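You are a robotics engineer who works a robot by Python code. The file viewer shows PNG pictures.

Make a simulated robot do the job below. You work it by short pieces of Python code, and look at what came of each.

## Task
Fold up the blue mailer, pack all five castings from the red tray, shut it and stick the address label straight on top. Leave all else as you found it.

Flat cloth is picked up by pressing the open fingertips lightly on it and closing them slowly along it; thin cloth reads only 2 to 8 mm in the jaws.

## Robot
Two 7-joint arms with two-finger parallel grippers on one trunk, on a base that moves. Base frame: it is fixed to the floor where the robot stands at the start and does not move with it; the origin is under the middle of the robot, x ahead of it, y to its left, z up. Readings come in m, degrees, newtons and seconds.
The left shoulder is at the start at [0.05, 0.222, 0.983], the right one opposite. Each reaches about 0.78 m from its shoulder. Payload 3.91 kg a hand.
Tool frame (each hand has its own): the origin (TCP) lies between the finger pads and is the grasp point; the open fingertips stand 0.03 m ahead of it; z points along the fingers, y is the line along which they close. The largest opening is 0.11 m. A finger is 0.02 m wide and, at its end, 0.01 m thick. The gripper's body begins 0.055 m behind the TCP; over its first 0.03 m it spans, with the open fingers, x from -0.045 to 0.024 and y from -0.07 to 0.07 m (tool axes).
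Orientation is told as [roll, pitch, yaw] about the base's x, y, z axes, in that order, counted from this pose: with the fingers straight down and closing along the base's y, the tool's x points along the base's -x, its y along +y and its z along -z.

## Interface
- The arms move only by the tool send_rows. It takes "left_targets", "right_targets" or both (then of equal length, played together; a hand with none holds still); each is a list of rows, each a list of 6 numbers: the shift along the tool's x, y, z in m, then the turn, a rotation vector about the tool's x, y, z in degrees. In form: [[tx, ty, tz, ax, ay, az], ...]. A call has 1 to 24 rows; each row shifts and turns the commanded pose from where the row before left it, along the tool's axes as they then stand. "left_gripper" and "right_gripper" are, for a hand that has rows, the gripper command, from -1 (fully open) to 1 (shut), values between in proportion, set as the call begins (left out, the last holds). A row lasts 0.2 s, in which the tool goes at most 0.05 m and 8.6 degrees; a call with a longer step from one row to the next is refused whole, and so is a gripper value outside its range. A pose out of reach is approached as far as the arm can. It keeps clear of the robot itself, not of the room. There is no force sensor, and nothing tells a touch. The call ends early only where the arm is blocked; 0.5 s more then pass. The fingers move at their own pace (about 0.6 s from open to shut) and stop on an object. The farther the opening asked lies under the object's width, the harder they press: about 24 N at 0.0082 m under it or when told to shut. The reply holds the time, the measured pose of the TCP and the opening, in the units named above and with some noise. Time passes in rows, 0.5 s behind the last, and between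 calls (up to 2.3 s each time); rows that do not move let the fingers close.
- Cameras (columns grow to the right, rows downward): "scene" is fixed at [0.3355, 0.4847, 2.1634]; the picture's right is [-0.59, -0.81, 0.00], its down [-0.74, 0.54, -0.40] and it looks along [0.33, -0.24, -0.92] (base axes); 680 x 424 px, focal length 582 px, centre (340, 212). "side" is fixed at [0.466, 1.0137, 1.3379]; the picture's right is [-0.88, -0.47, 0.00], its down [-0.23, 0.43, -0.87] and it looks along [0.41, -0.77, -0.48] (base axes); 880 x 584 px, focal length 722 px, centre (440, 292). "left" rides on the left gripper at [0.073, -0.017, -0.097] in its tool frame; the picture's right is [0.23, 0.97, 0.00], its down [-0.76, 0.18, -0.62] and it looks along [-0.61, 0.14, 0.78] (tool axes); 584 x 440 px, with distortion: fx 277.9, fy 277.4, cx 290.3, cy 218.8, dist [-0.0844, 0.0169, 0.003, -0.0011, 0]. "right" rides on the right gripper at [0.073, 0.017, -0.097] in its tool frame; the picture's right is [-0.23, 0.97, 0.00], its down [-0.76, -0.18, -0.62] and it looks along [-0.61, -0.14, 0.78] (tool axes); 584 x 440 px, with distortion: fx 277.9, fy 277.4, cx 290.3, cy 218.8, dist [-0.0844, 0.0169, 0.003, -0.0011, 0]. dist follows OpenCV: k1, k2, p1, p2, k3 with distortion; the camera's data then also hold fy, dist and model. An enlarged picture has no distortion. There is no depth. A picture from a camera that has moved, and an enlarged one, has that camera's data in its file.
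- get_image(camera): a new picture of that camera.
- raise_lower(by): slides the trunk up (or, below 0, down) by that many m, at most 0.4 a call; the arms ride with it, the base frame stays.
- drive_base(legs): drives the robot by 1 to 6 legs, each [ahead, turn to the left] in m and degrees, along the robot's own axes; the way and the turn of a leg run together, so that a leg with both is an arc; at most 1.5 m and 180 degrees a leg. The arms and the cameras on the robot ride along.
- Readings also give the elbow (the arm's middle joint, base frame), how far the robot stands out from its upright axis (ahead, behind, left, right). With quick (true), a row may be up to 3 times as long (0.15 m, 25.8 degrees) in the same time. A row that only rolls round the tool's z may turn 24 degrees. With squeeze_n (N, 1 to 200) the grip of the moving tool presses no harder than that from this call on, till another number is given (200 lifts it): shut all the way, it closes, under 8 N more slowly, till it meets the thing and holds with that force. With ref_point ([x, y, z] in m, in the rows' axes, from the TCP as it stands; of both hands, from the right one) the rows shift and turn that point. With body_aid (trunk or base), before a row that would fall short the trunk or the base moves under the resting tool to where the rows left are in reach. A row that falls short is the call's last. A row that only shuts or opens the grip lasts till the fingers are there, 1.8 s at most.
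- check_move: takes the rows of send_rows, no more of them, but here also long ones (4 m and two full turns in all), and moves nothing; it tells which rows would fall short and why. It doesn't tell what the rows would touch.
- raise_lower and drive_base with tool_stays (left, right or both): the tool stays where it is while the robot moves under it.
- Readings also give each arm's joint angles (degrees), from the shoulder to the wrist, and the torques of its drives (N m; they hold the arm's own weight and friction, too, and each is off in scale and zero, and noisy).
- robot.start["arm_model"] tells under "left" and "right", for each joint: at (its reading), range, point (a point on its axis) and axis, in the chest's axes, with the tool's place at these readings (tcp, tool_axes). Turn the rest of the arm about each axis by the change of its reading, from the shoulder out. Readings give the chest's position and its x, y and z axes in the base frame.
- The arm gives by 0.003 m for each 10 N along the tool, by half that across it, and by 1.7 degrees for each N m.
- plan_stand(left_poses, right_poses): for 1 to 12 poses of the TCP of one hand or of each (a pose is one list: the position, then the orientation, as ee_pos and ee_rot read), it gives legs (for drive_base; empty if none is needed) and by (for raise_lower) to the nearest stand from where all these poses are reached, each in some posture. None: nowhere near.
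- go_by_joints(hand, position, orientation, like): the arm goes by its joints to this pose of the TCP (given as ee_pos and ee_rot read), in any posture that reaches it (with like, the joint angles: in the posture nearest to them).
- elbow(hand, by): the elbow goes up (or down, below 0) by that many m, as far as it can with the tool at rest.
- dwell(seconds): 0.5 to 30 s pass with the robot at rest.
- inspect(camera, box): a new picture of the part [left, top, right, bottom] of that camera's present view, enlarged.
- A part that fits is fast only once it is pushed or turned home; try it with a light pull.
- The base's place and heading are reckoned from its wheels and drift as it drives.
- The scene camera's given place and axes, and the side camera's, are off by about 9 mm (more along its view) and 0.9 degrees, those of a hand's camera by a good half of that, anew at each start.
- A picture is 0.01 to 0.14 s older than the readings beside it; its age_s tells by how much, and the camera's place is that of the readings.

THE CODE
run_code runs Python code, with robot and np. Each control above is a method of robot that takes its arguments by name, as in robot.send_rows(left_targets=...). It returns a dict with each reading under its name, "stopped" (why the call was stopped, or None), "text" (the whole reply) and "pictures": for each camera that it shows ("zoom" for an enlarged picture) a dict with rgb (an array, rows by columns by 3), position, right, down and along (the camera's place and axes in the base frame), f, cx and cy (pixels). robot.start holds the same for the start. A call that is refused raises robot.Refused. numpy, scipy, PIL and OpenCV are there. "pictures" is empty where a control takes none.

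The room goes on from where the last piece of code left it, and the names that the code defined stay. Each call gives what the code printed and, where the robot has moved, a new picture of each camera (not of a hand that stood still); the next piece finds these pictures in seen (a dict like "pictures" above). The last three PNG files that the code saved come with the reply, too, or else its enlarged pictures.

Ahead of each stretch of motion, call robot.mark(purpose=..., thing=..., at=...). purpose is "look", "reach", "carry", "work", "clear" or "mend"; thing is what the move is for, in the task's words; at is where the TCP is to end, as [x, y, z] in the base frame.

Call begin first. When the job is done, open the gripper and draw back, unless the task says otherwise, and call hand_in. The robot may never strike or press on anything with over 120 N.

Request:
begin()

```text
The code runs in /workdir/runs/start0.
clock: 0.0
left_ee_pos: [0.4891, 0.2308, 1.0093]
left_ee_rot: [0.0, -0.1, 0.0]
left_width: 0.1099
left_joint angles: [112.9, 37.6, -84.2, 74.9, -76.7, 113.4, -139.0]
left_joint torques: [14.15, -0.91, 5.37, -1.35, -0.02, -0.06, -0.03]
left_elbow: [0.2779, 0.3913, 1.0809]
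right_ee_pos: [0.3707, -0.1591, 1.0216]
right_ee_rot: [-0.1, 0.0, 0.0]
right_width: 0.1102
right_joint angles: [112.7, 39.5, -73.4, 102.2, -64.0, 115.2, -108.8]
right_joint torques: [11.56, -1.06, 5.62, -2.16, -0.08, -0.01, -0.01]
right_elbow: [0.2704, -0.3982, 1.0807]
trunk travel left (down, up): [-0.225, 0.257]
robot x, y, heading: [0.0013, -0.0004, -0.0]
stands out: [0.537, 0.293, 0.453, 0.464]
chest position: [0.0004, -0.0007, 0.9832]
chest axes: [[1.0, 0.0, 0.0], [0.0, 1.0, 0.0], [0.0, 0.0, 1.0]]
at 0 s; pictures: scene, right, left, side
```

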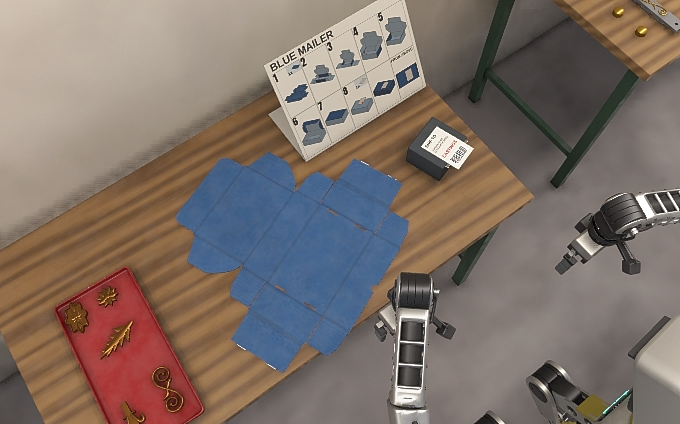

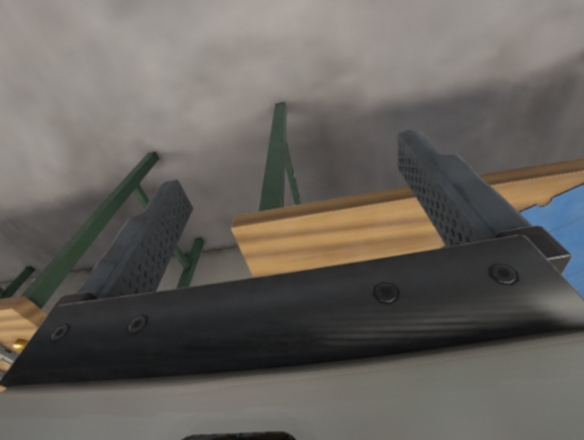

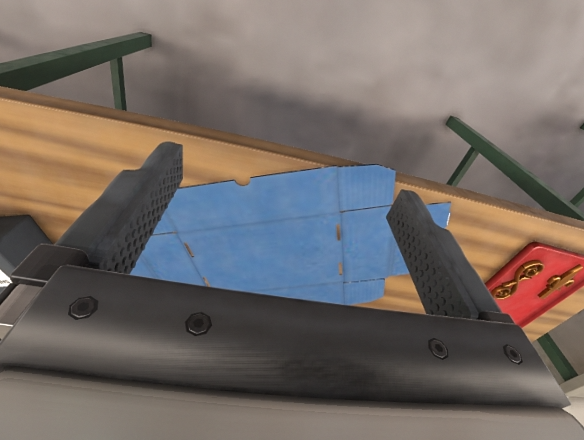

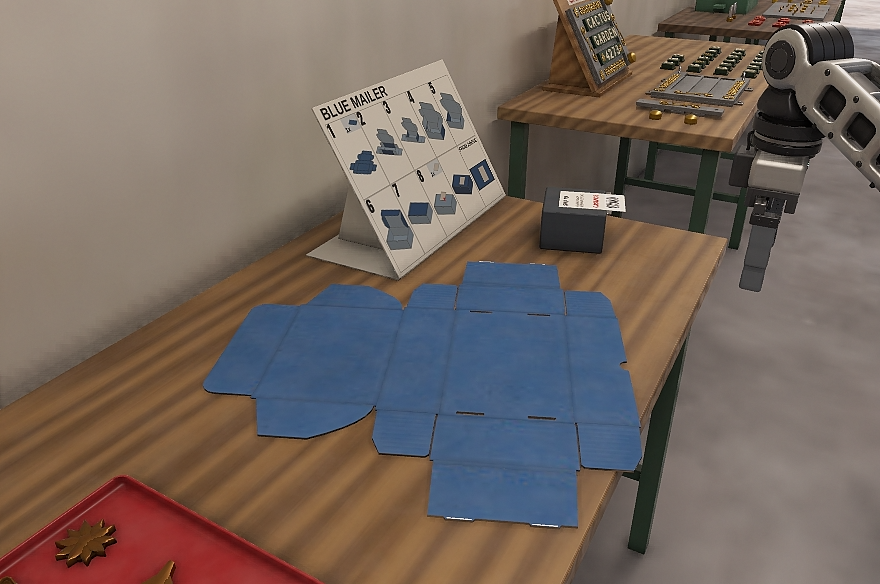

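```python
import numpy as np, cv2
from PIL import Image
print(robot.start.keys())
for k,v in robot.start['pictures'].items():
    print(k,{a:(b if a!='rgb' else b.shape) for a,b in v.items()})
print(robot.start['arm_model'])
r=robot.inspect(camera='side',box=[300,50,520,290])
Image.fromarray(r['pictures']['zoom']['rgb']).save('a.png')
print(r['text'])
r=robot.inspect(camera='scene',box=[255,0,435,165])
Image.fromarray(r['pictures']['zoom']['rgb']).save('b.png')
r=robot.inspect(camera='scene',box=[165,140,425,385])
Image.fromarray(r['pictures']['zoom']['rgb']).save('c.png')
```

```text
dict_keys(['stopped', 'text', 'clock', 'left_ee_pos', 'left_ee_rot', 'left_width', 'left_joint angles', 'left_joint torques', 'left_elbow', 'right_ee_pos', 'right_ee_rot', 'right_width', 'right_joint angles', 'right_joint torques', 'right_elbow', 'trunk travel left (down, up)', 'robot x, y, heading', 'stands out', 'chest position', 'chest axes', 'pictures', 'arm_model'])
scene {'position': array([0.3355, 0.4847, 2.1634]), 'right': array([-0.5892, -0.808 ,  0.    ]), 'down': array([-0.7393,  0.5391, -0.4035]), 'along': array([ 0.326 , -0.2377, -0.915 ]), 'f': 582.5, 'cx': 340.0, 'cy': 212.0, 'age_s': 0.085, 'rgb': (424, 680, 3)}
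right {'position': array([ 0.2989, -0.1421,  1.1196]), 'right': array([0.2279, 0.9737, 0.0012]), 'down': array([ 0.7616, -0.179 ,  0.6229]), 'along': array([ 0.6067, -0.141 , -0.7823]), 'f': 277.9, 'cx': 290.3, 'cy': 218.8, 'fy': 277.4, 'dist': array([-0.0844,  0.0169,  0.003 , -0.0011,  0.    ]), 'model': 'radial', 'age_s': 0.024, 'rgb': (440, 584, 3)}
left {'position': array([0.4148, 0.2154, 1.1072]), 'right': array([-2.273e-01,  9.738e-01, -7.000e-04]), 'down': array([0.7603, 0.1779, 0.6248]), 'along': array([ 0.6087,  0.1414, -0.7808]), 'f': 277.9, 'cx': 290.3, 'cy': 218.8, 'fy': 277.4, 'dist': array([-0.0844,  0.0169,  0.003 , -0.0011,  0.    ]), 'model': 'radial', 'age_s': 0.029, 'rgb': (440, 584, 3)}
side {'position': array([0.466 , 1.0137, 1.3379]), 'right': array([-0.8827, -0.47  ,  0.    ]), 'down': array([-0.2277,  0.4277, -0.8748]), 'along': array([ 0.4112, -0.7721, -0.4845]), 'f': 722.3, 'cx': 440.0, 'cy': 292.0, 'age_s': 0.112, 'rgb': (584, 880, 3)}
{'left': {'at': [112.89, 37.58, -84.24, 74.85, -76.73, 113.39, -139.01], 'range': [[-66.0, 170.0], [-23.0, 147.0], [-147.0, 147.0], [2.0, 144.0], [-164.0, 164.0], [-115.0, 115.0], [-172.0, 172.0]], 'point': [[0.05, 0.1578, 0.0], [0.05, 0.2222, 0.0], [0.1152, 0.2767, 0.0275], [0.2777, 0.388, 0.0983], [0.3529, 0.3484, 0.1392], [0.4886, 0.2305, 0.217], [0.4886, 0.2306, 0.162]], 'axis': [[0.0, -1.0, 0.0], [-0.3889, 0.0, 0.9213], [-0.7301, -0.6099, -0.3082], [0.4433, -0.0795, -0.8928], [-0.6927, 0.6018, -0.3975], [0.6555, 0.7552, 0.0011], [-0.0012, -0.0004, 1.0]], 'slides': [False, False, False, False, False, False, False], 'tcp': [0.4888, 0.2306, 0.027], 'tool_axes': [[-1.0, -0.0006, -0.0012], [-0.0006, 1.0, 0.0004], [0.0012, 0.0004, -1.0]]}, 'right': {'at': [112.67, 39.51, -73.36, 102.18, -64.05, 115.16, -108.8], 'range':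 [[-66.0, 170.0], [-23.0, 147.0], [-147.0, 147.0], [2.0, 144.0], [-164.0, 164.0], [-115.0, 115.0], [-172.0, 172.0]], 'point': [[0.05, -0.1578, 0.0], [0.05, -0.2222, 0.0], [0.1136, -0.279, 0.0265], [0.2709, -0.3968, 0.0985], [0.3136, -0.3272, 0.1456], [0.3708, -0.1594, 0.2289], [0.3708, -0.1594, 0.1739]], 'axis': [[0.0, -1.0, 0.0], [0.3854, 0.0, -0.9228], [0.7119, -0.6362, 0.2973], [-0.5374, -0.2209, 0.8139], [0.2918, 0.8568, 0.4252], [-0.9466, 0.3223, 0.0001], [-0.0001, 0.0001, -1.0]], 'slides': [False, False, False, False, False, False, False], 'tcp': [0.3707, -0.1594, 0.0389], 'tool_axes': [[-1.0, 0.0001, 0.0001], [0.0001, 1.0, 0.0001], [-0.0001, 0.0001, -1.0]]}}
2.43 times; it has an f, cx and cy of its own
at 0 s; pictures: a.png, b.png, c.png
```

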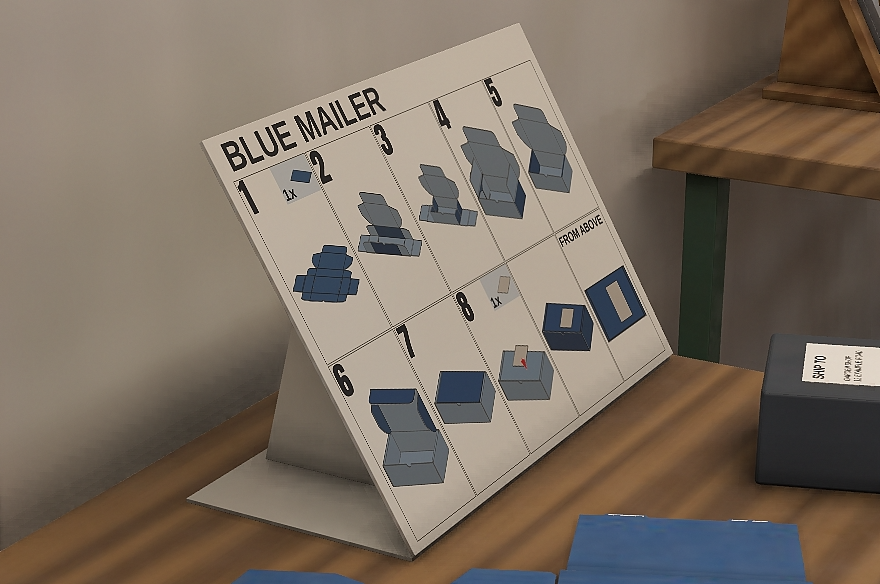

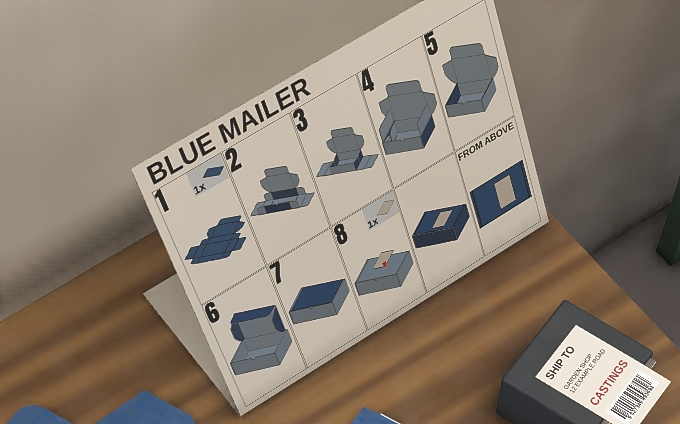

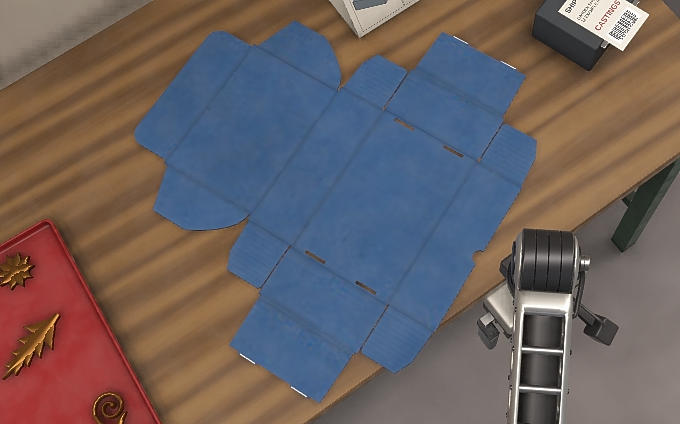

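```python
def zoom(cam,box,name=None):
    r=robot.inspect(camera=cam,box=box)
    p=r['pictures']['zoom']
    if name: Image.fromarray(p['rgb']).save(name)
    return p
a=zoom('scene',[280,40,360,110]);b=zoom('scene',[340,10,420,80]);
Image.fromarray(np.vstack([a['rgb'],b['rgb']])).resize((1020,1272),Image.LANCZOS).save('a.png')
a=zoom('scene',[295,90,380,150]);b=zoom('scene',[350,50,430,110]);
Image.fromarray(np.vstack([a['rgb'],b['rgb']])).resize((1020,1272),Image.LANCZOS).save('b.png')
a=zoom('side',[340,80,480,185]);b=zoom('side',[370,150,510,260]);
Image.fromarray(np.vstack([a['rgb'],b['rgb']])).save('c.png')
```

```text
at 0 s; pictures: a.png, b.png, c.png
```

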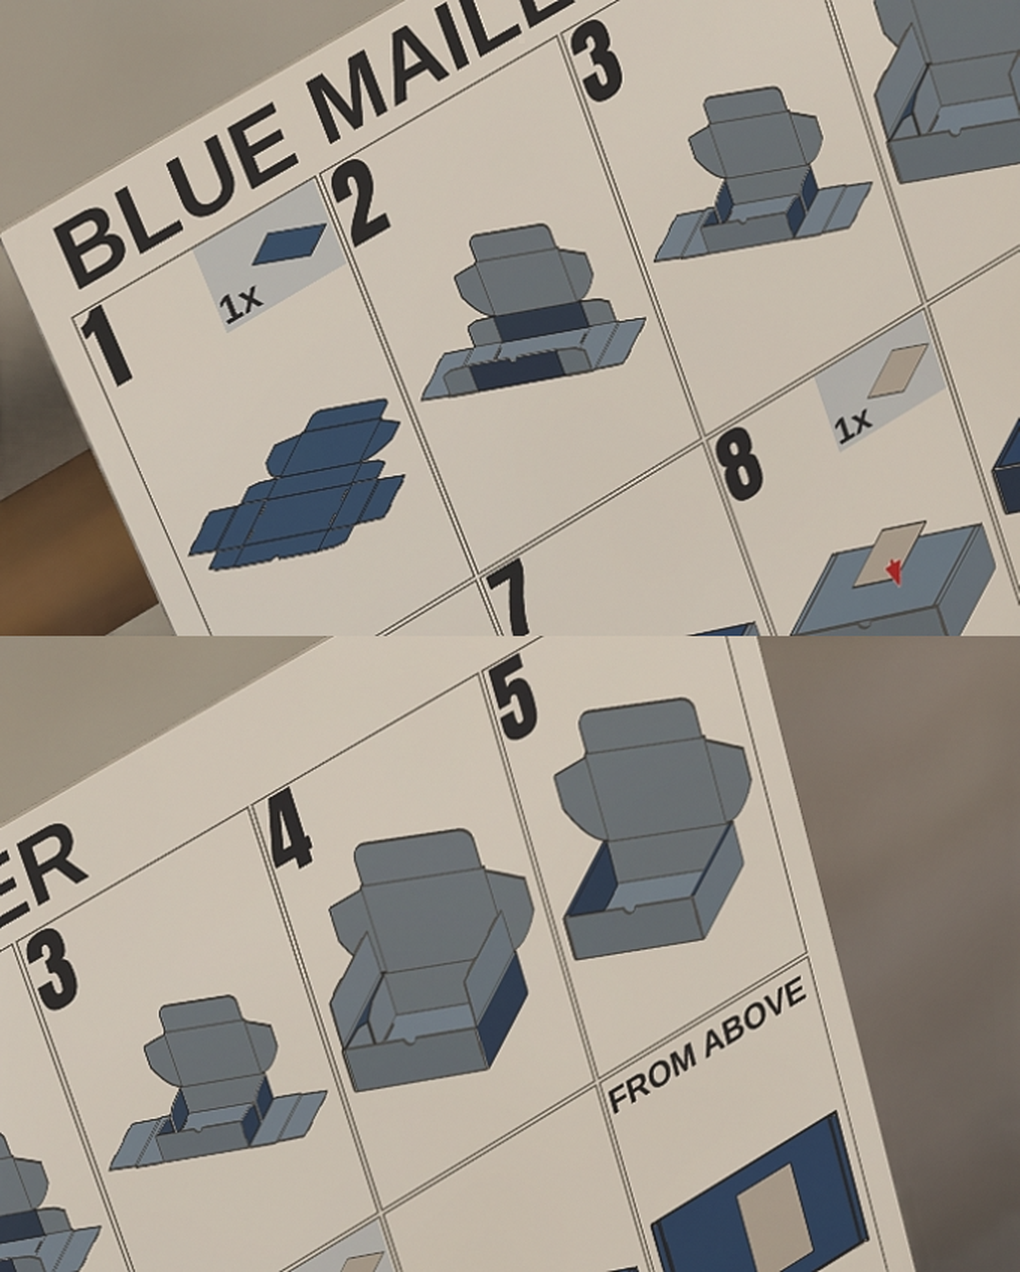

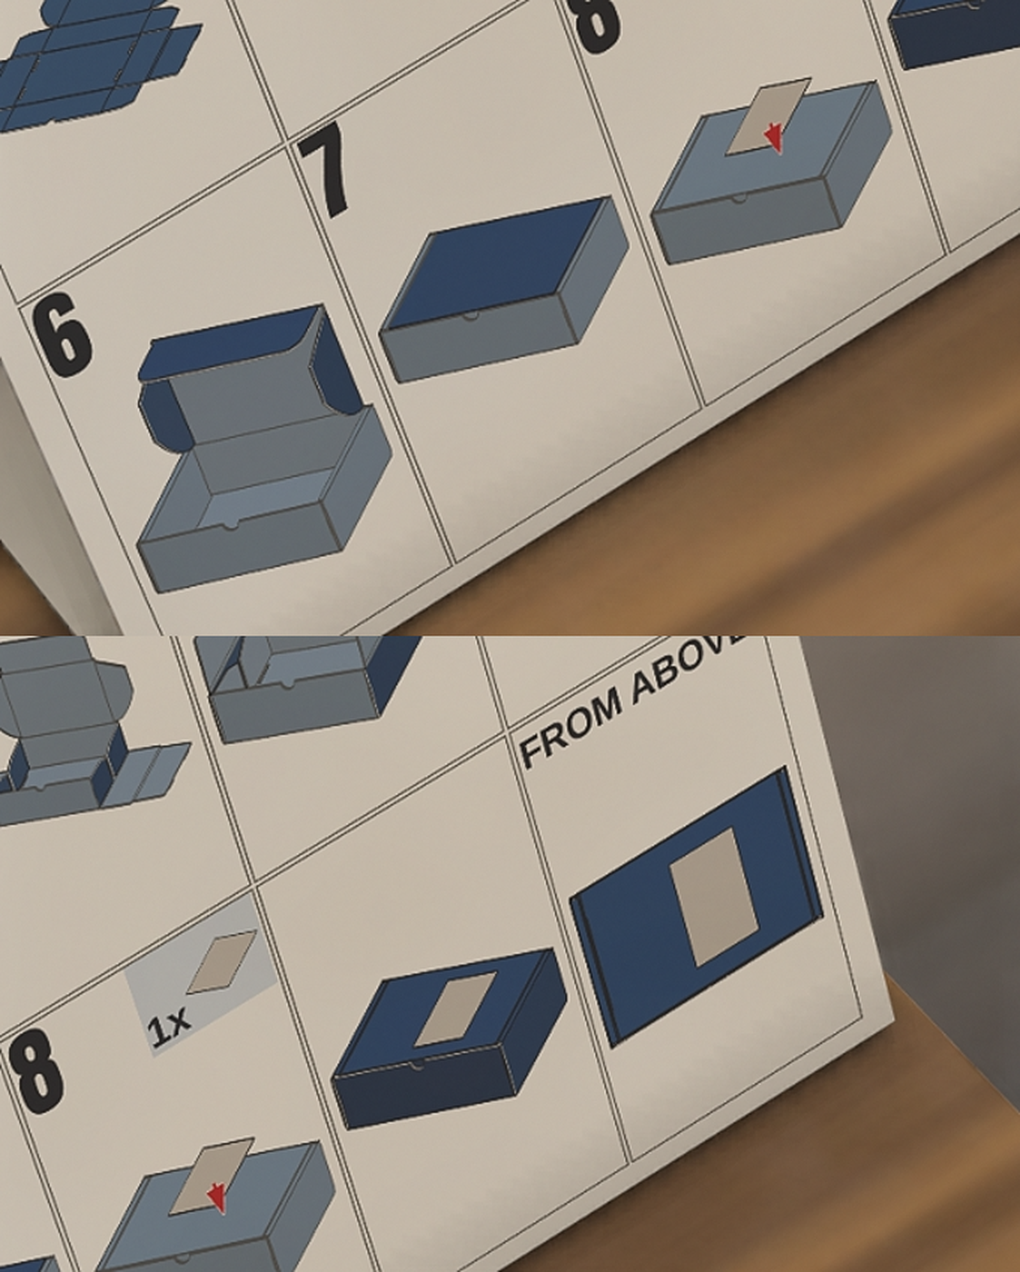

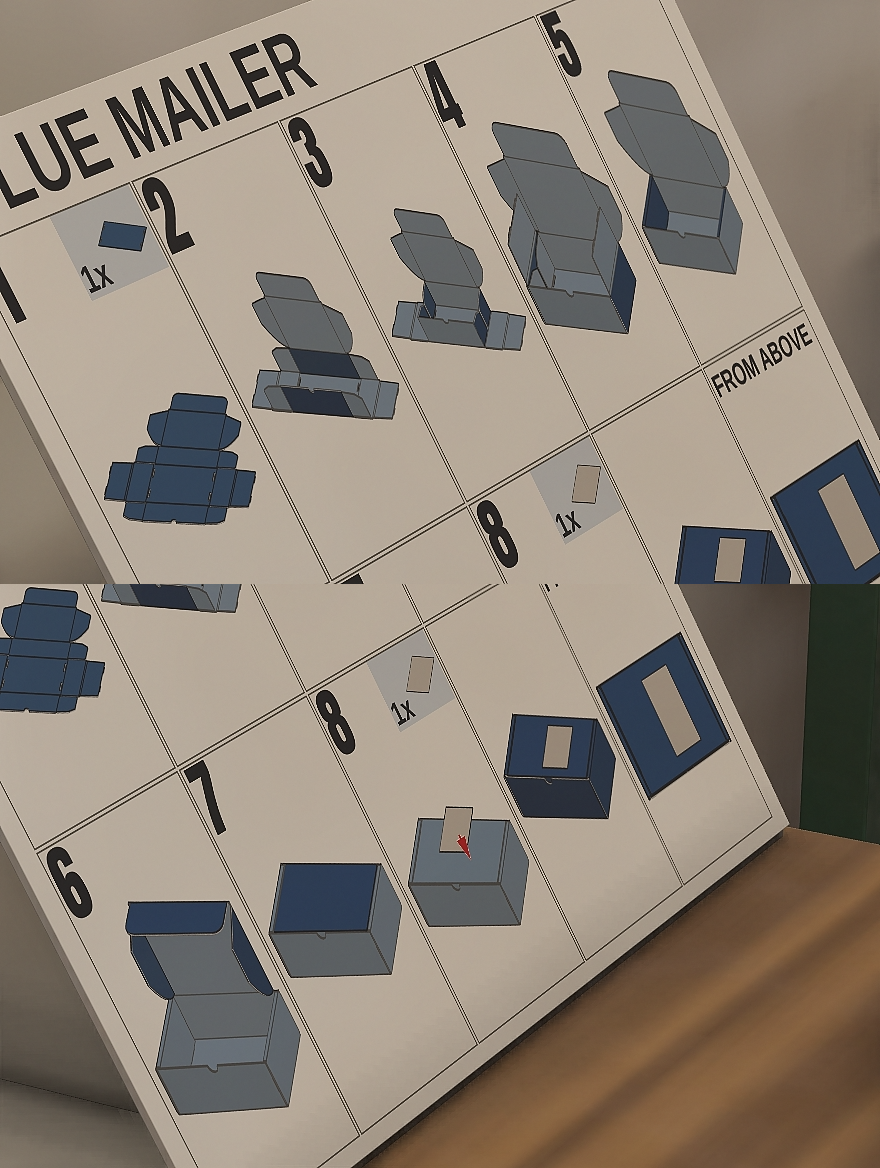

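```python
Z={}
Z['s1']=zoom('side',[400,250,660,420],'a.png')
Z['s2']=zoom('side',[400,370,660,540],'b.png')
Z['s3']=zoom('side',[190,270,460,470],'c.png')
for k in Z: print(k,{a:(b if a!='rgb' else b.shape) for a,b in Z[k].items()})
```

```text
s1 {'position': array([0.466 , 1.0137, 1.3379]), 'right': array([-0.8827, -0.47  ,  0.    ]), 'down': array([-0.2277,  0.4277, -0.8748]), 'along': array([ 0.4112, -0.7721, -0.4845]), 'f': 2444.8, 'cx': 135.4, 'cy': 146.5, 'age_s': 0.112, 'rgb': (584, 880, 3)}
s2 {'position': array([0.466 , 1.0137, 1.3379]), 'right': array([-0.8827, -0.47  ,  0.    ]), 'down': array([-0.2277,  0.4277, -0.8748]), 'along': array([ 0.4112, -0.7721, -0.4845]), 'f': 2444.8, 'cx': 135.4, 'cy': -259.7, 'age_s': 0.112, 'rgb': (584, 880, 3)}
s3 {'position': array([0.466 , 1.0137, 1.3379]), 'right': array([-0.8827, -0.47  ,  0.    ]), 'down': array([-0.2277,  0.4277, -0.8748]), 'along': array([ 0.4112, -0.7721, -0.4845]), 'f': 2109.2, 'cx': 775.8, 'cy': 64.2, 'age_s': 0.112, 'rgb': (584, 880, 3)}
at 0 s; pictures: a.png, b.png, c.png
```

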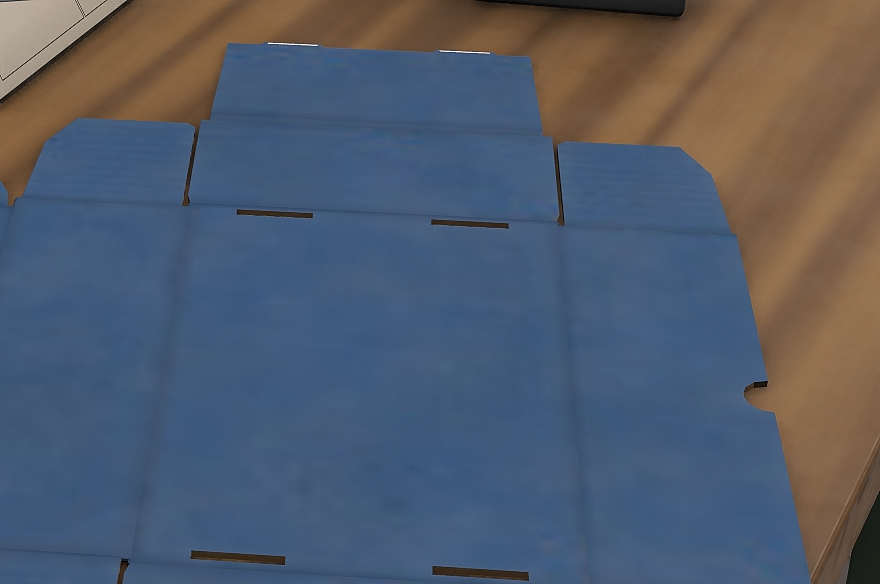

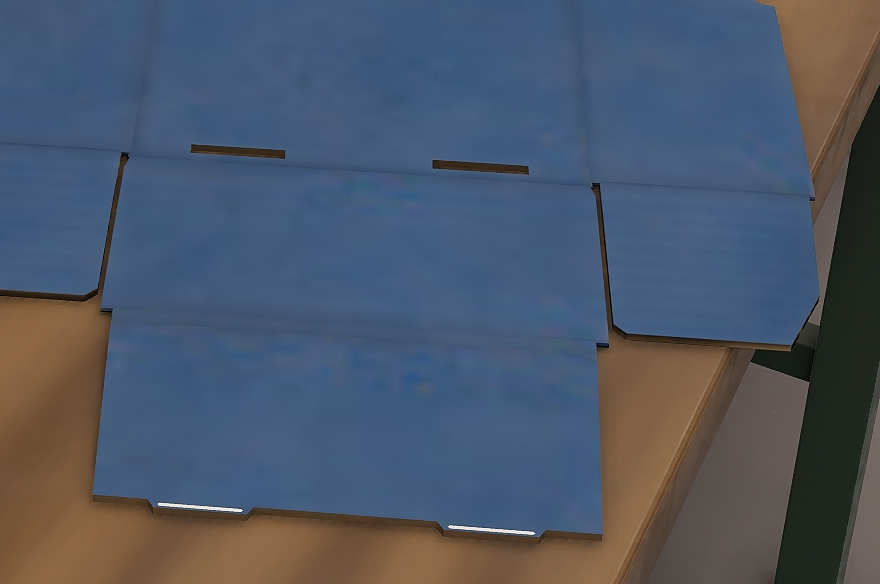

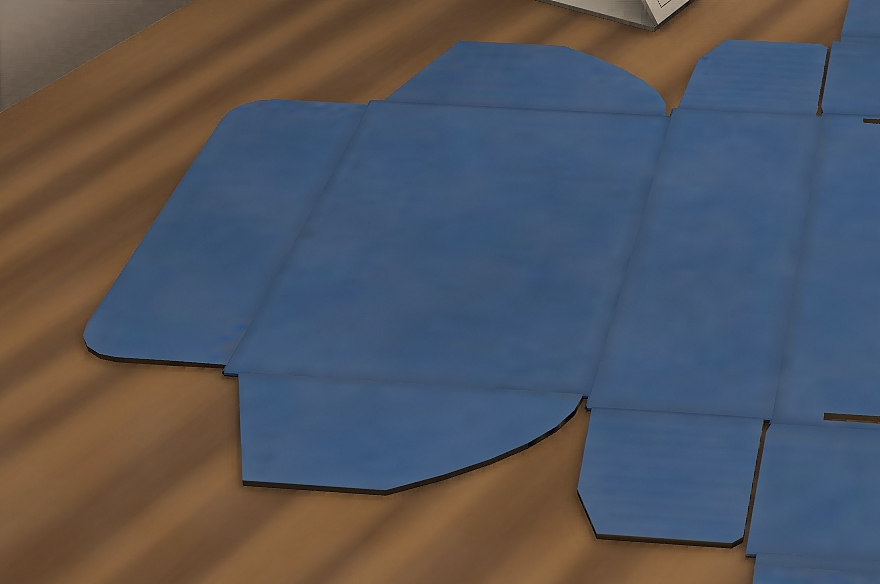

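```python
Z['c1']=zoom('scene',[290,150,420,260],'a.png')
Z['c2']=zoom('scene',[220,265,380,380],'b.png')
Z['c3']=zoom('scene',[168,145,320,285],'c.png')
for k in ['c1','c2','c3']: print(k,{a:(b if a!='rgb' else b.shape) for a,b in Z[k].items()})
```

```text
c1 {'position': array([0.3355, 0.4847, 2.1634]), 'right': array([-0.5892, -0.808 ,  0.    ]), 'down': array([-0.7393,  0.5391, -0.4035]), 'along': array([ 0.326 , -0.2377, -0.915 ]), 'f': 2245.1, 'cx': 282.2, 'cy': 239.0, 'age_s': 0.085, 'rgb': (424, 680, 3)}
c2 {'position': array([0.3355, 0.4847, 2.1634]), 'right': array([-0.5892, -0.808 ,  0.    ]), 'down': array([-0.7393,  0.5391, -0.4035]), 'along': array([ 0.326 , -0.2377, -0.915 ]), 'f': 2147.5, 'cx': 487.5, 'cy': -195.4, 'age_s': 0.085, 'rgb': (424, 680, 3)}
c3 {'position': array([0.3355, 0.4847, 2.1634]), 'right': array([-0.5892, -0.808 ,  0.    ]), 'down': array([-0.7393,  0.5391, -0.4035]), 'along': array([ 0.326 , -0.2377, -0.915 ]), 'f': 1764.0, 'cx': 630.7, 'cy': 202.9, 'age_s': 0.085, 'rgb': (424, 680, 3)}
at 0 s; pictures: a.png, b.png, c.png
```

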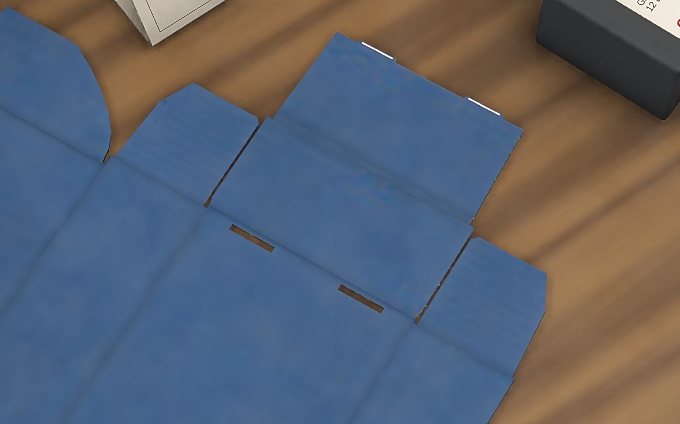

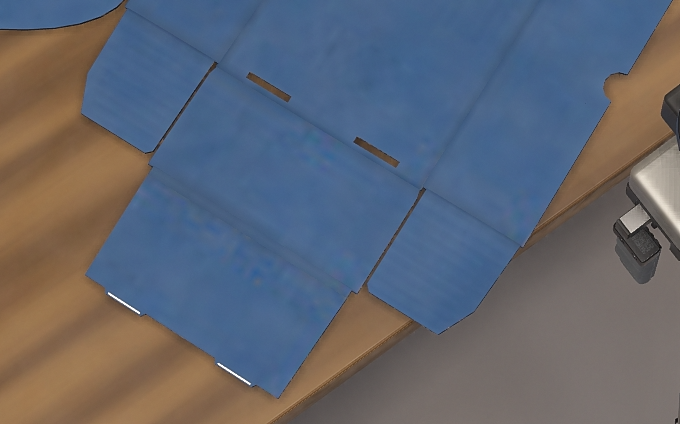

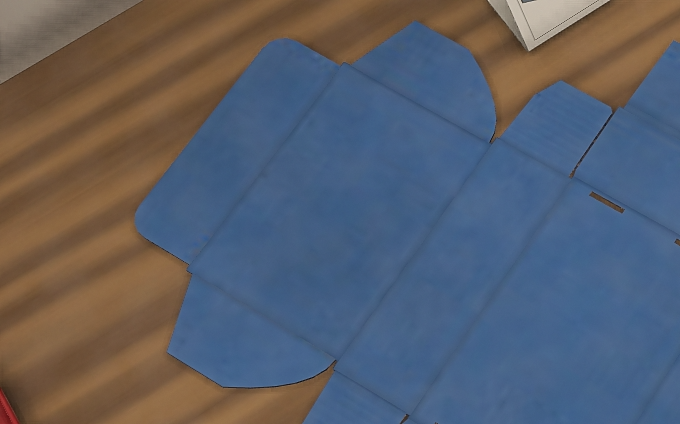

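```python
from scipy.spatial.transform import Rotation as Rot
from scipy.optimize import least_squares
np.set_printoptions(precision=4,suppress=True,linewidth=160)
def ray(p,u,v):
    if 'dist' in p and p.get('dist') is not None:
        K=np.array([[p['f'],0,p['cx']],[0,p['fy'],p['cy']],[0,0,1]])
        x,y=cv2.undistortPointsIter(np.array([[[u,v]]],float),K,np.array(p['dist']),None,None,(3,100,1e-9))[0,0]
    else:
        x=(u-p['cx'])/p['f'];y=(v-p['cy'])/p['f']
    d=np.array(p['along'])+x*np.array(p['right'])+y*np.array(p['down'])
    return np.array(p['position']),d/np.linalg.norm(d)
def tri(*obs):
    A=np.zeros((3,3));b=np.zeros(3);rs=[ray(*o) for o in obs]
    for o,d in rs:
        M=np.eye(3)-np.outer(d,d);A+=M;b+=M@o
    X=np.linalg.solve(A,b)
    return X,[np.linalg.norm(np.cross(X-o,d)) for o,d in rs]
def onz(p,u,v,z):
    o,d=ray(p,u,v);return o+d*(z-o[2])/d[2]
pairs={
'BR':[('s1',186,206),('c1',206,207)],
'FR':[('s1',561,225),('c1',416,323)],
'BL':[('s2',124,153),('c2',216,62)],
'FL':[('s2',596,183),('c2',424,188)],
'iRb':[('s1',228,43),('c1',337,32)],
'iRf':[('s1',531,57),('c1',522,130)],
'iLb':[('s2',93,494),('c2',86,274)],
'iLf':[('s2',602,533),('c2',278,397)],
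'lidFL':[('s3',223,372),('c3',187,271)],
'lidFR':[('s3',370,100),('c3',343,63)],
'dustL':[('s3',243,481),('c3',167,351)],
'dustR':[('s3',459,41),('c3',415,21)],
'FWR':[('s1',737,235),('c1',514,380)],
'FWL':[('s2',814,197),('c2',524,247)],
}
for k,v in pairs.items():
    print(k,*tri(*[(Z[a],b,c) for a,b,c in v]))
Z['l1']=zoom('left',[150,150,460,320],'a.png')
Z['h1']=zoom('side',[700,170,850,310],'b.png')
h2=zoom('scene',[535,215,655,295]);h3=zoom('scene',[360,280,470,360]);Z['h2']=h2;Z['h3']=h3
Image.fromarray(np.vstack([h2['rgb'],h3['rgb']])).save('c.png')
```

```text
BR [0.8895 0.1529 0.7725] [np.float64(0.00833289479732099), np.float64(0.008332894797320814)]
FR [0.7356 0.0878 0.7721] [np.float64(0.006158635769575003), np.float64(0.006158635769574948)]
BL [0.7968 0.3839 0.7667] [np.float64(0.008922101045162096), np.float64(0.00892210104516224)]
FL [0.6408 0.3187 0.7667] [np.float64(0.005962735844831096), np.float64(0.005962735844830976)]
iRb [0.9439 0.0004 0.7756] [np.float64(0.00761182210187852), np.float64(0.00761182210187838)]
iRf [ 0.804  -0.0575  0.776 ] [np.float64(0.0050899367087488875), np.float64(0.005089936708749114)]
iLb [0.7286 0.5304 0.7611] [np.float64(0.009244143870067736), np.float64(0.009244143870067615)]
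iLf [0.5869 0.4711 0.7608] [np.float64(0.005909026179977454), np.float64(0.00590902617997759)]
lidFL [1.0148 0.4699 0.7713] [np.float64(0.012719346629466555), np.float64(0.012719346629466714)]
lidFR [1.1024 0.255  0.7754] [np.float64(0.01092047732726639), np.float64(0.010920477327266582)]
dustL [0.9632 0.5192 0.7678] [np.float64(0.011850235473639767), np.float64(0.011850235473639986)]
dustR [1.0998 0.179  0.7756] [np.float64(0.01032050320864691), np.float64(0.010320503208647074)]
FWR [0.6641 0.06   0.7728] [np.float64(0.005015210600216017), np.float64(0.005015210600215924)]
FWL [0.5699 0.2881 0.7657] [np.float64(0.005166992074110613), np.float64(0.005166992074110432)]
at 0 s; pictures: a.png, b.png, c.png
```

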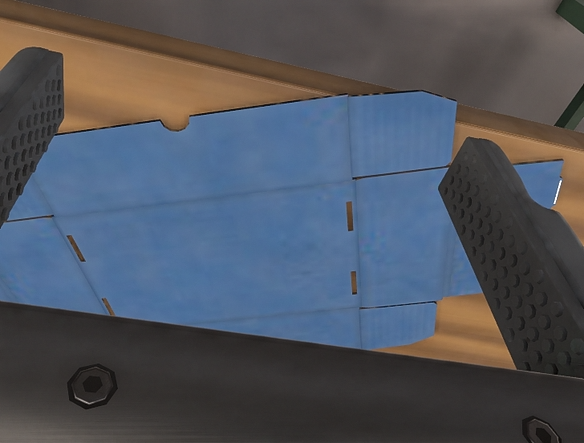

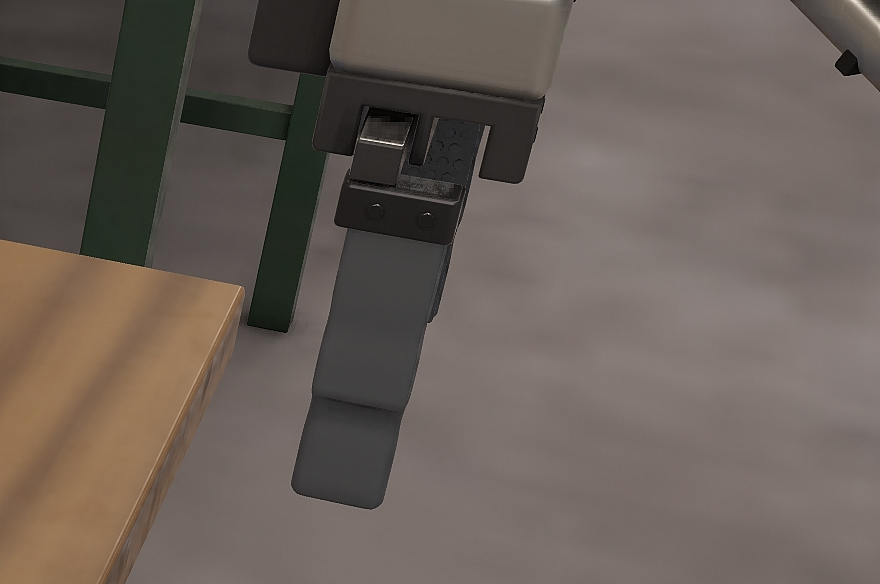

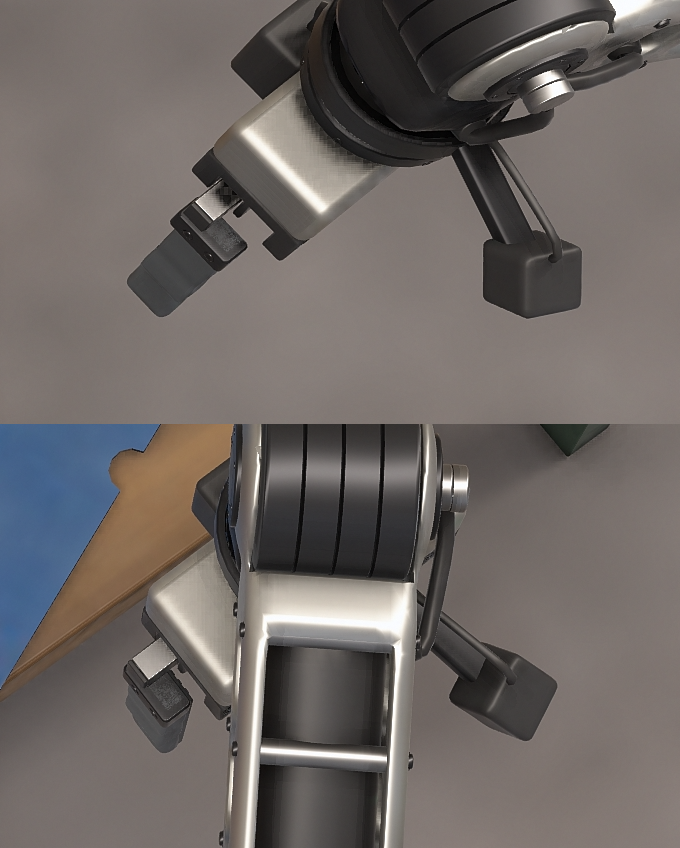

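```python
S0=robot.start
def Rof(rpy):
    return Rot.from_euler('xyz',rpy,degrees=True).as_matrix()@np.diag([-1.,1,-1])
def rpyof(R):
    return Rot.from_matrix(R@np.diag([-1.,1,-1])).as_euler('xyz',degrees=True)
def camR(p): 
    M=np.array([p['right'],p['down'],p['along']],float).T
    u,s,vt=np.linalg.svd(M);return u@vt
TL=(np.array(S0['left_ee_pos']),Rof(S0['left_ee_rot']));TR=(np.array(S0['right_ee_pos']),Rof(S0['right_ee_rot']))
camname={'s':'side','c':'scene','l':'left','r':'right'}
for k in Z: Z[k]['cam']=camname.get(k[0],'scene')
Z['h1']['cam']='side'
def corr(p,c):
    # c: 6 vector in camera axes
    R=camR(p);return np.array(p['position'])+R@c[:3],R@Rot.from_rotvec(c[3:]).as_matrix()
def proj(p,X,c=None):
    if c is None: c=CAL[p['cam']]
    o,R=corr(p,c);Y=(np.atleast_2d(X)-o)@R
    x=Y[:,0]/Y[:,2];y=Y[:,1]/Y[:,2]
    if p.get('dist') is not None:
        k1,k2,p1,p2,k3=p['dist'];r2=x*x+y*y;s=1+k1*r2+k2*r2*r2+k3*r2**3
        x,y=x*s+2*p1*x*y+p2*(r2+2*x*x),y*s+p1*(r2+2*y*y)+2*p2*x*y
    return np.stack([p['f']*x+p['cx'],p.get('fy',p['f'])*y+p['cy']],1)
pairs['FR'].append(('l1',53,215));pairs['FL'].append(('l1',353,178));pairs['BL'].append(('l1',360,308));pairs['FWL'].append(('l1',348,96));pairs['iLf'].append(('l1',563,161))
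pairs['slFL']=[('s2',480.5,167),('c2',377,152),('l1',349.5,216)]
pairs['slBL']=[('s2',238,151.5),('c2',269,87),('l1',353.5,282.5)]
pairs['slFR']=[('s1',470,224),('c1',361,298.5),('l1',77,248.5)]
pairs['slBR']=[('s1',274.5,214),('c1',252,238)]
known=[('h1',337,501,TL[0]+TL[1]@[0,0.065,0.03]),('h2',145,301,TR[0]+TR[1]@[0,0.065,0.03]),('h3',150,314,TL[0]+TL[1]@[0,0.065,0.03])]
names=list(pairs)
cams=['scene','side','left']
def res(x):
    C={c:x[6*i:6*i+6] for i,c in enumerate(cams)};z=x[18];P=x[19:].reshape(-1,2);r=[]
    for n,xy in zip(names,P):
        for a,u,v in pairs[n]:
            r+=list((proj(Z[a],[*xy,z],C[Z[a]['cam']])[0]-[u,v])/1.2)
    for a,u,v,X in known:
        r+=list((proj(Z[a],X,C[Z[a]['cam']])[0]-[u,v])/Z[a]['f']*np.linalg.norm(X-Z[a]['position'])/0.0015)
    for c in cams:
        s=1 if c!='left' else 0.55
        r+=list(C[c][:3]/(np.array([.005,.005,.009])*s))+list(C[c][3:]/(np.radians(0.55)*s))
    return np.array(r)
x0=np.r_[np.zeros(18),0.77,np.array([tri(*[(Z[a],b,c) for a,b,c in pairs[n]])[0][:2] for n in names]).ravel()]
sol=least_squares(res,x0,x_scale=0.01)
CAL={c:sol.x[6*i:6*i+6] for i,c in enumerate(cams)};CAL['right']=np.zeros(6)
cov=np.linalg.inv(sol.jac.T@sol.jac);sd=np.sqrt(np.diag(cov))
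print(sol.cost,len(sol.fun),CAL,sol.x[18],sd[18],sd[19:23])
PT={n:p for n,p in zip(names,sol.x[19:].reshape(-1,2))}
for n in PT: print(n,PT[n])
print(sol.fun.round(1))
```

```text
12.111599703832269 112 {'scene': array([-0.0031, -0.0003, -0.0163, -0.0013, -0.0091,  0.0143]), 'side': array([ 0.0017,  0.0019,  0.0048, -0.0002,  0.0014,  0.0017]), 'left': array([-0.0025, -0.001 ,  0.0052, -0.0028, -0.0009,  0.0015]), 'right': array([0., 0., 0., 0., 0., 0.])} 0.7826111757414431 0.0020252105095243445 [0.0023 0.0021 0.0018 0.0018]
BR [0.8867 0.1685]
FR [0.7335 0.1059]
BL [0.7937 0.401 ]
FL [0.6395 0.3388]
iRb [0.9412 0.0144]
iRf [ 0.8014 -0.0415]
iLb [0.7258 0.5478]
iLf [0.5865 0.4915]
lidFL [1.0137 0.4811]
lidFR [1.1017 0.2649]
dustL [0.9599 0.5319]
dustR [1.0986 0.1894]
FWR [0.6626 0.0791]
FWL [0.57   0.3103]
slFL [0.6784 0.3495]
slBL [0.7581 0.3816]
slFR [0.7692 0.1247]
slBR [0.8489 0.1568]
[ 0.3 -0.4 -0.5  0.1  0.4 -0.7 -0.2 -0.3  0.9  0.   0.2 -0.4 -0.2  0.5  0.1  0.8 -0.1  0.1  0.3  0.3 -0.2  0.4  0.1  0.1 -0.1 -0.1 -0.8  0.3  1.   0.5  0.
  0.  -0.  -0.1 -0.2  0.3  0.5  0.  -0.3 -0.1  0.3  0.3 -0.4 -0.6 -0.1  0.4  0.3 -0.3 -0.3 -0.6  0.2  1.   0.   0.2  0.  -0.2  0.1  0.2 -0.  -0.2  0.2 -0.3
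 -1.3 -0.1 -0.5 -1.   0.1  0.3 -0.  -0.3 -0.1  0.2  0.   0.1  0.2 -0.2  0.2  0.4 -0.2  0.  -0.1  0.1 -0.2 -0.6 -0.  -0.1  0.   0.1 -0.2  0.5  0.7  0.2 -0.3
 -0.7 -0.6 -0.1 -1.8 -0.1 -1.   1.5  0.3  0.4  0.5 -0.   0.2  0.2 -0.9 -0.4  1.  -0.5 -0.2  0.3]
at 0 s; pictures: none, as the robot has not moved
```

```python
ZT=0.7826
cen=(PT['BR']+PT['FR']+PT['BL']+PT['FL'])/4
d1=PT['lidFL']+PT['lidFR']-PT['FWR']-PT['FWL'];d2=PT['iLb']+PT['iLf']-PT['iRb']-PT['iRf']
print(cen,np.degrees(np.arctan2(d1[1],d1[0])),np.degrees(np.arctan2(d2[1],d2[0]))-90)
yaw0=np.degrees(np.arctan2(d2[1],d2[0]))-90
def Rz(a): return Rot.from_euler('z',a,degrees=True).as_matrix()
BOX=[np.r_[cen,0.0],yaw0]
def W(p,B=None):
    B=B or BOX;return np.array(p,float)@Rz(B[1]).T+B[0]
def Bx(p,B=None):
    B=B or BOX;return (np.array(p,float)-B[0])@Rz(B[1])
for n in PT: print(n,(Bx([*PT[n],0])*1000).round(1)[:2])
def rect(p,z,ur,vr,s,B=None,grid=0.05):
    # image: up = +u, left = +v
    us=np.arange(ur[1],ur[0],-s);vs=np.arange(vr[1],vr[0],-s)
    U,V=np.meshgrid(us,vs,indexing='ij');X=W(np.stack([U.ravel(),V.ravel(),np.full(U.size,z)],1),B)
    q=proj(p,X).reshape(*U.shape,2).astype(np.float32)
    im=cv2.remap(p['rgb'],q[...,0]-0.5,q[...,1]-0.5,cv2.INTER_CUBIC).copy()
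    if grid:
        ov=im.copy()
        for u in np.arange(np.ceil(ur[0]/grid)*grid,ur[1],grid):
            y=int(round((ur[1]-u)/s));cv2.line(ov,(0,y),(im.shape[1],y),(255,255,0),1);cv2.putText(im,'%d'%round(u*1000),(2,y-2),0,0.4,(255,255,255),1);cv2.putText(ov,'%d'%round(u*1000),(2,y-2),0,0.4,(255,255,255),1)
        for v in np.arange(np.ceil(vr[0]/grid)*grid,vr[1],grid):
            x=int(round((vr[1]-v)/s));cv2.line(ov,(x,0),(x,im.shape[0]),(255,255,0),1);cv2.putText(im,'%d'%round(v*1000),(x+2,12),0,0.4,(255,255,255),1);cv2.putText(ov,'%d'%round(v*1000),(x+2,12),0,0.4,(255,255,255),1)
        im=cv2.addWeighted(im,0.75,ov,0.25,0)
    return im
def zoom(cam,box,name=None):
    r=robot.inspect(camera=cam,box=[int(b) for b in box])
    p=r['pictures']['zoom'];p['cam']=cam
    if name: Image.fromarray(p['rgb']).save(name)
    return p
def pic(cam):
    p=robot.get_image(camera=cam)['pictures'][cam];p['cam']=cam;return p
def save(im,n): Image.fromarray(im).save(n)
p=zoom('scene',[165,140,425,385]);save(rect(p,ZT,(-0.2,0.45),(-0.32,0.32),0.0006),'a.png')
p=pic('scene');save(rect(p,ZT,(0.3,1.4),(-0.4,1.1),0.0013,B=[np.zeros(3),0],grid=0.1),'b.png')
p=pic('side');save(rect(p,ZT,(0.3,1.4),(-0.4,1.1),0.0013,B=[np.zeros(3),0],grid=0.1),'c.png')
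```

```text
[0.7634 0.2536] 21.99050453545228 21.973923477449475
BR [  82.6 -125. ]
FR [ -83.  -125.7]
BL [ 83.4 125.4]
FL [-83.  125.3]
iRb [  75.4 -288.4]
iRf [ -75.2 -287.9]
iLb [ 75.3 286.9]
iLf [-75.  286.8]
lidFL [317.3 117.3]
lidFR [ 318.  -116.1]
dustL [286.4 184.6]
dustR [ 286.9 -184.9]
FWR [-158.7 -124. ]
FWL [-158.1  124.9]
slFL [-42.9 120.7]
slBL [ 43.  120.8]
slFR [ -42.8 -121.7]
slBR [  43.1 -121.7]
at 0 s; pictures: a.png, b.png, c.png
```

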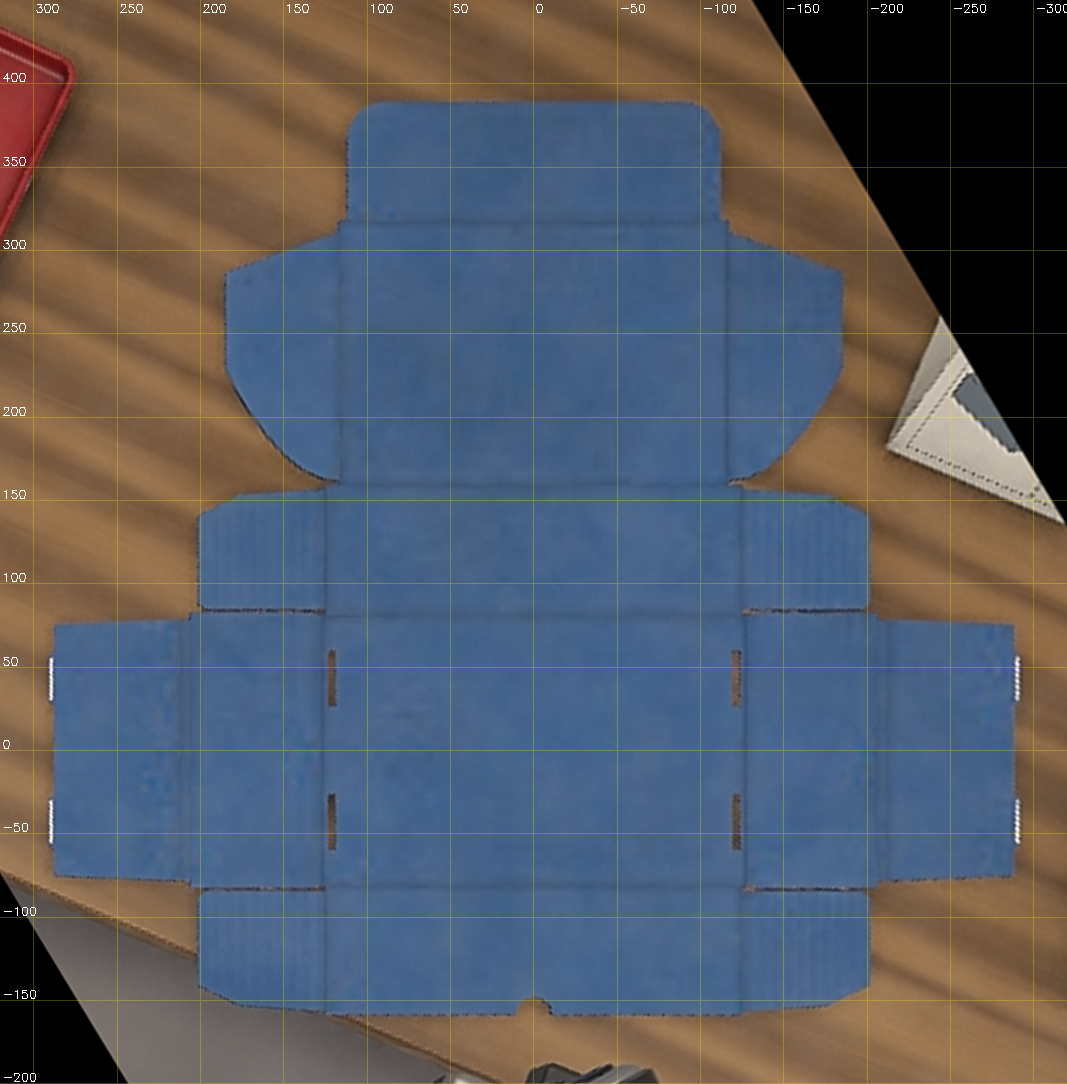

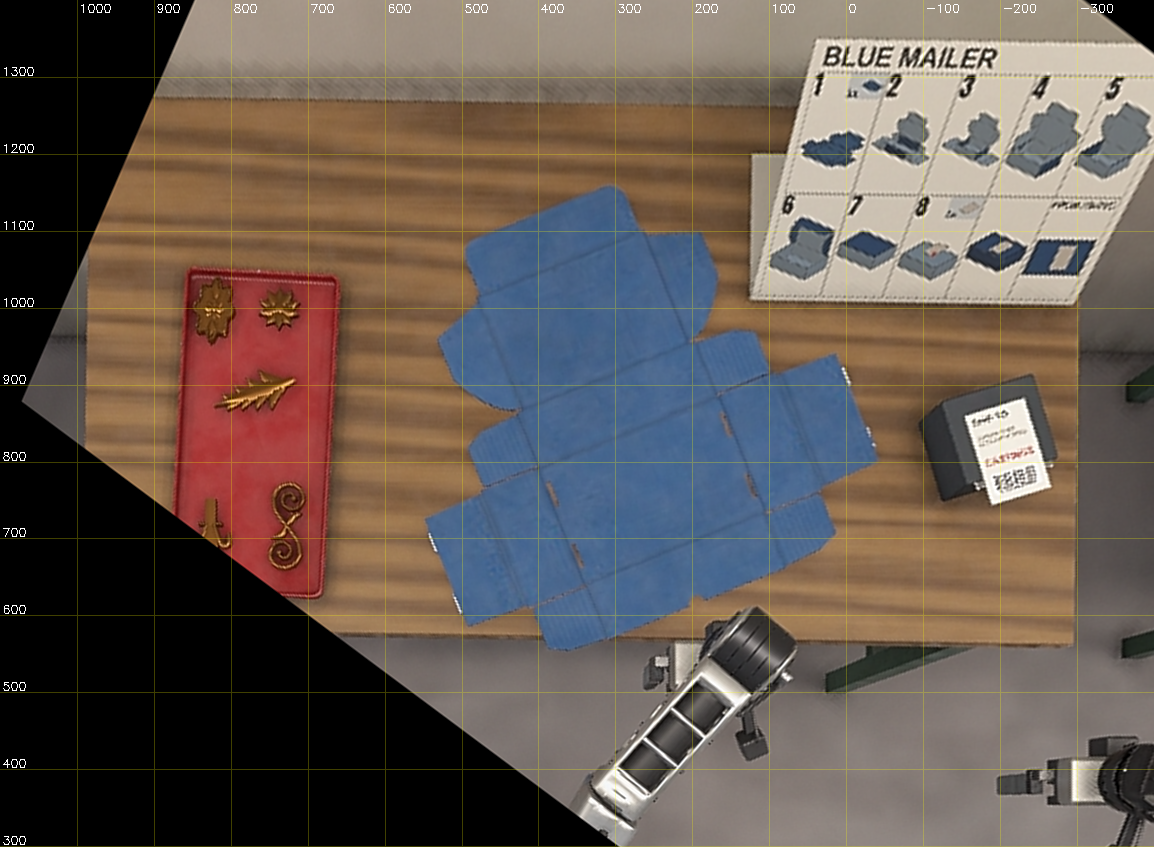

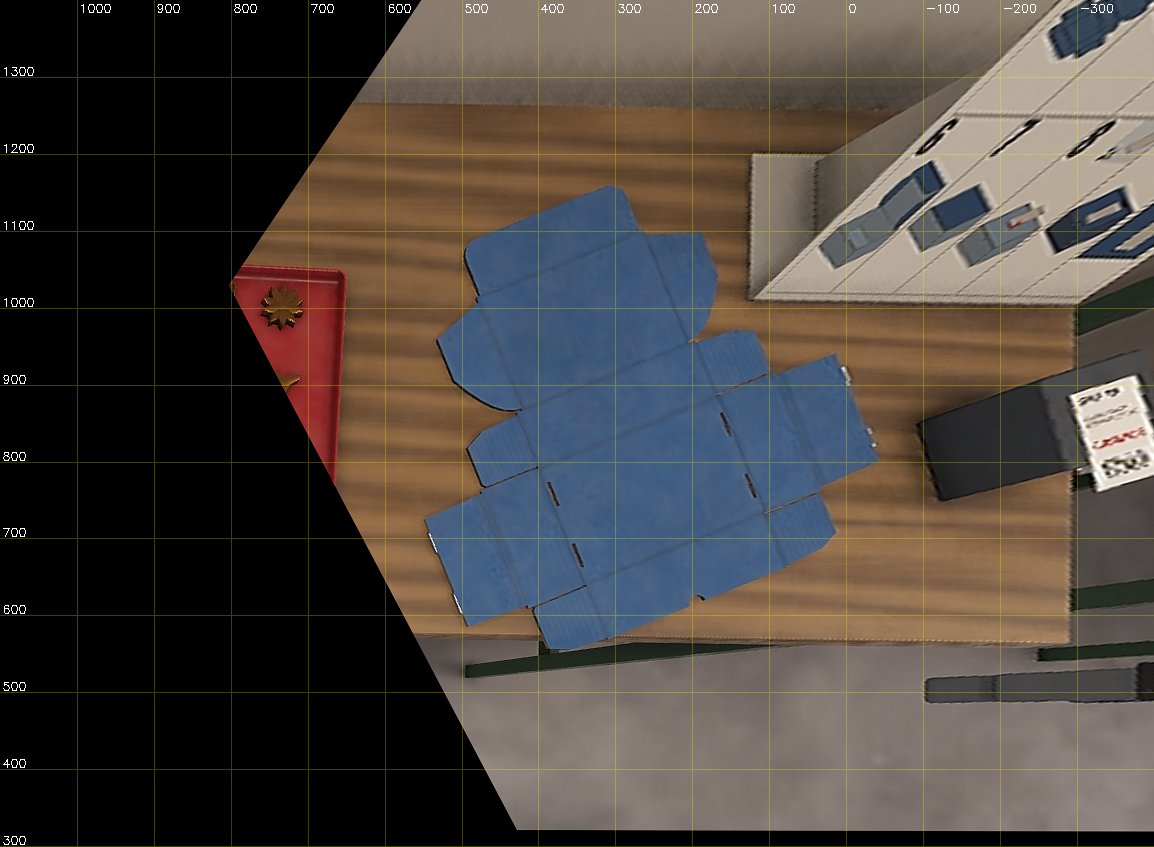

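```python
a=zoom('scene',[440,274,680,424]);b=zoom('scene',[400,170,560,300])
save(np.vstack([a['rgb'],b['rgb']]),'a.png')
a=zoom('scene',[45,260,215,424]);b=zoom('scene',[395,108,495,188])
save(np.vstack([a['rgb'],b['rgb']]),'b.png')
a=zoom('side',[520,170,650,265]);b=zoom('side',[560,220,880,584])
save(np.vstack([a['rgb'],b['rgb']]),'c.png')
```

```text
at 0 s; pictures: a.png, b.png, c.png
```

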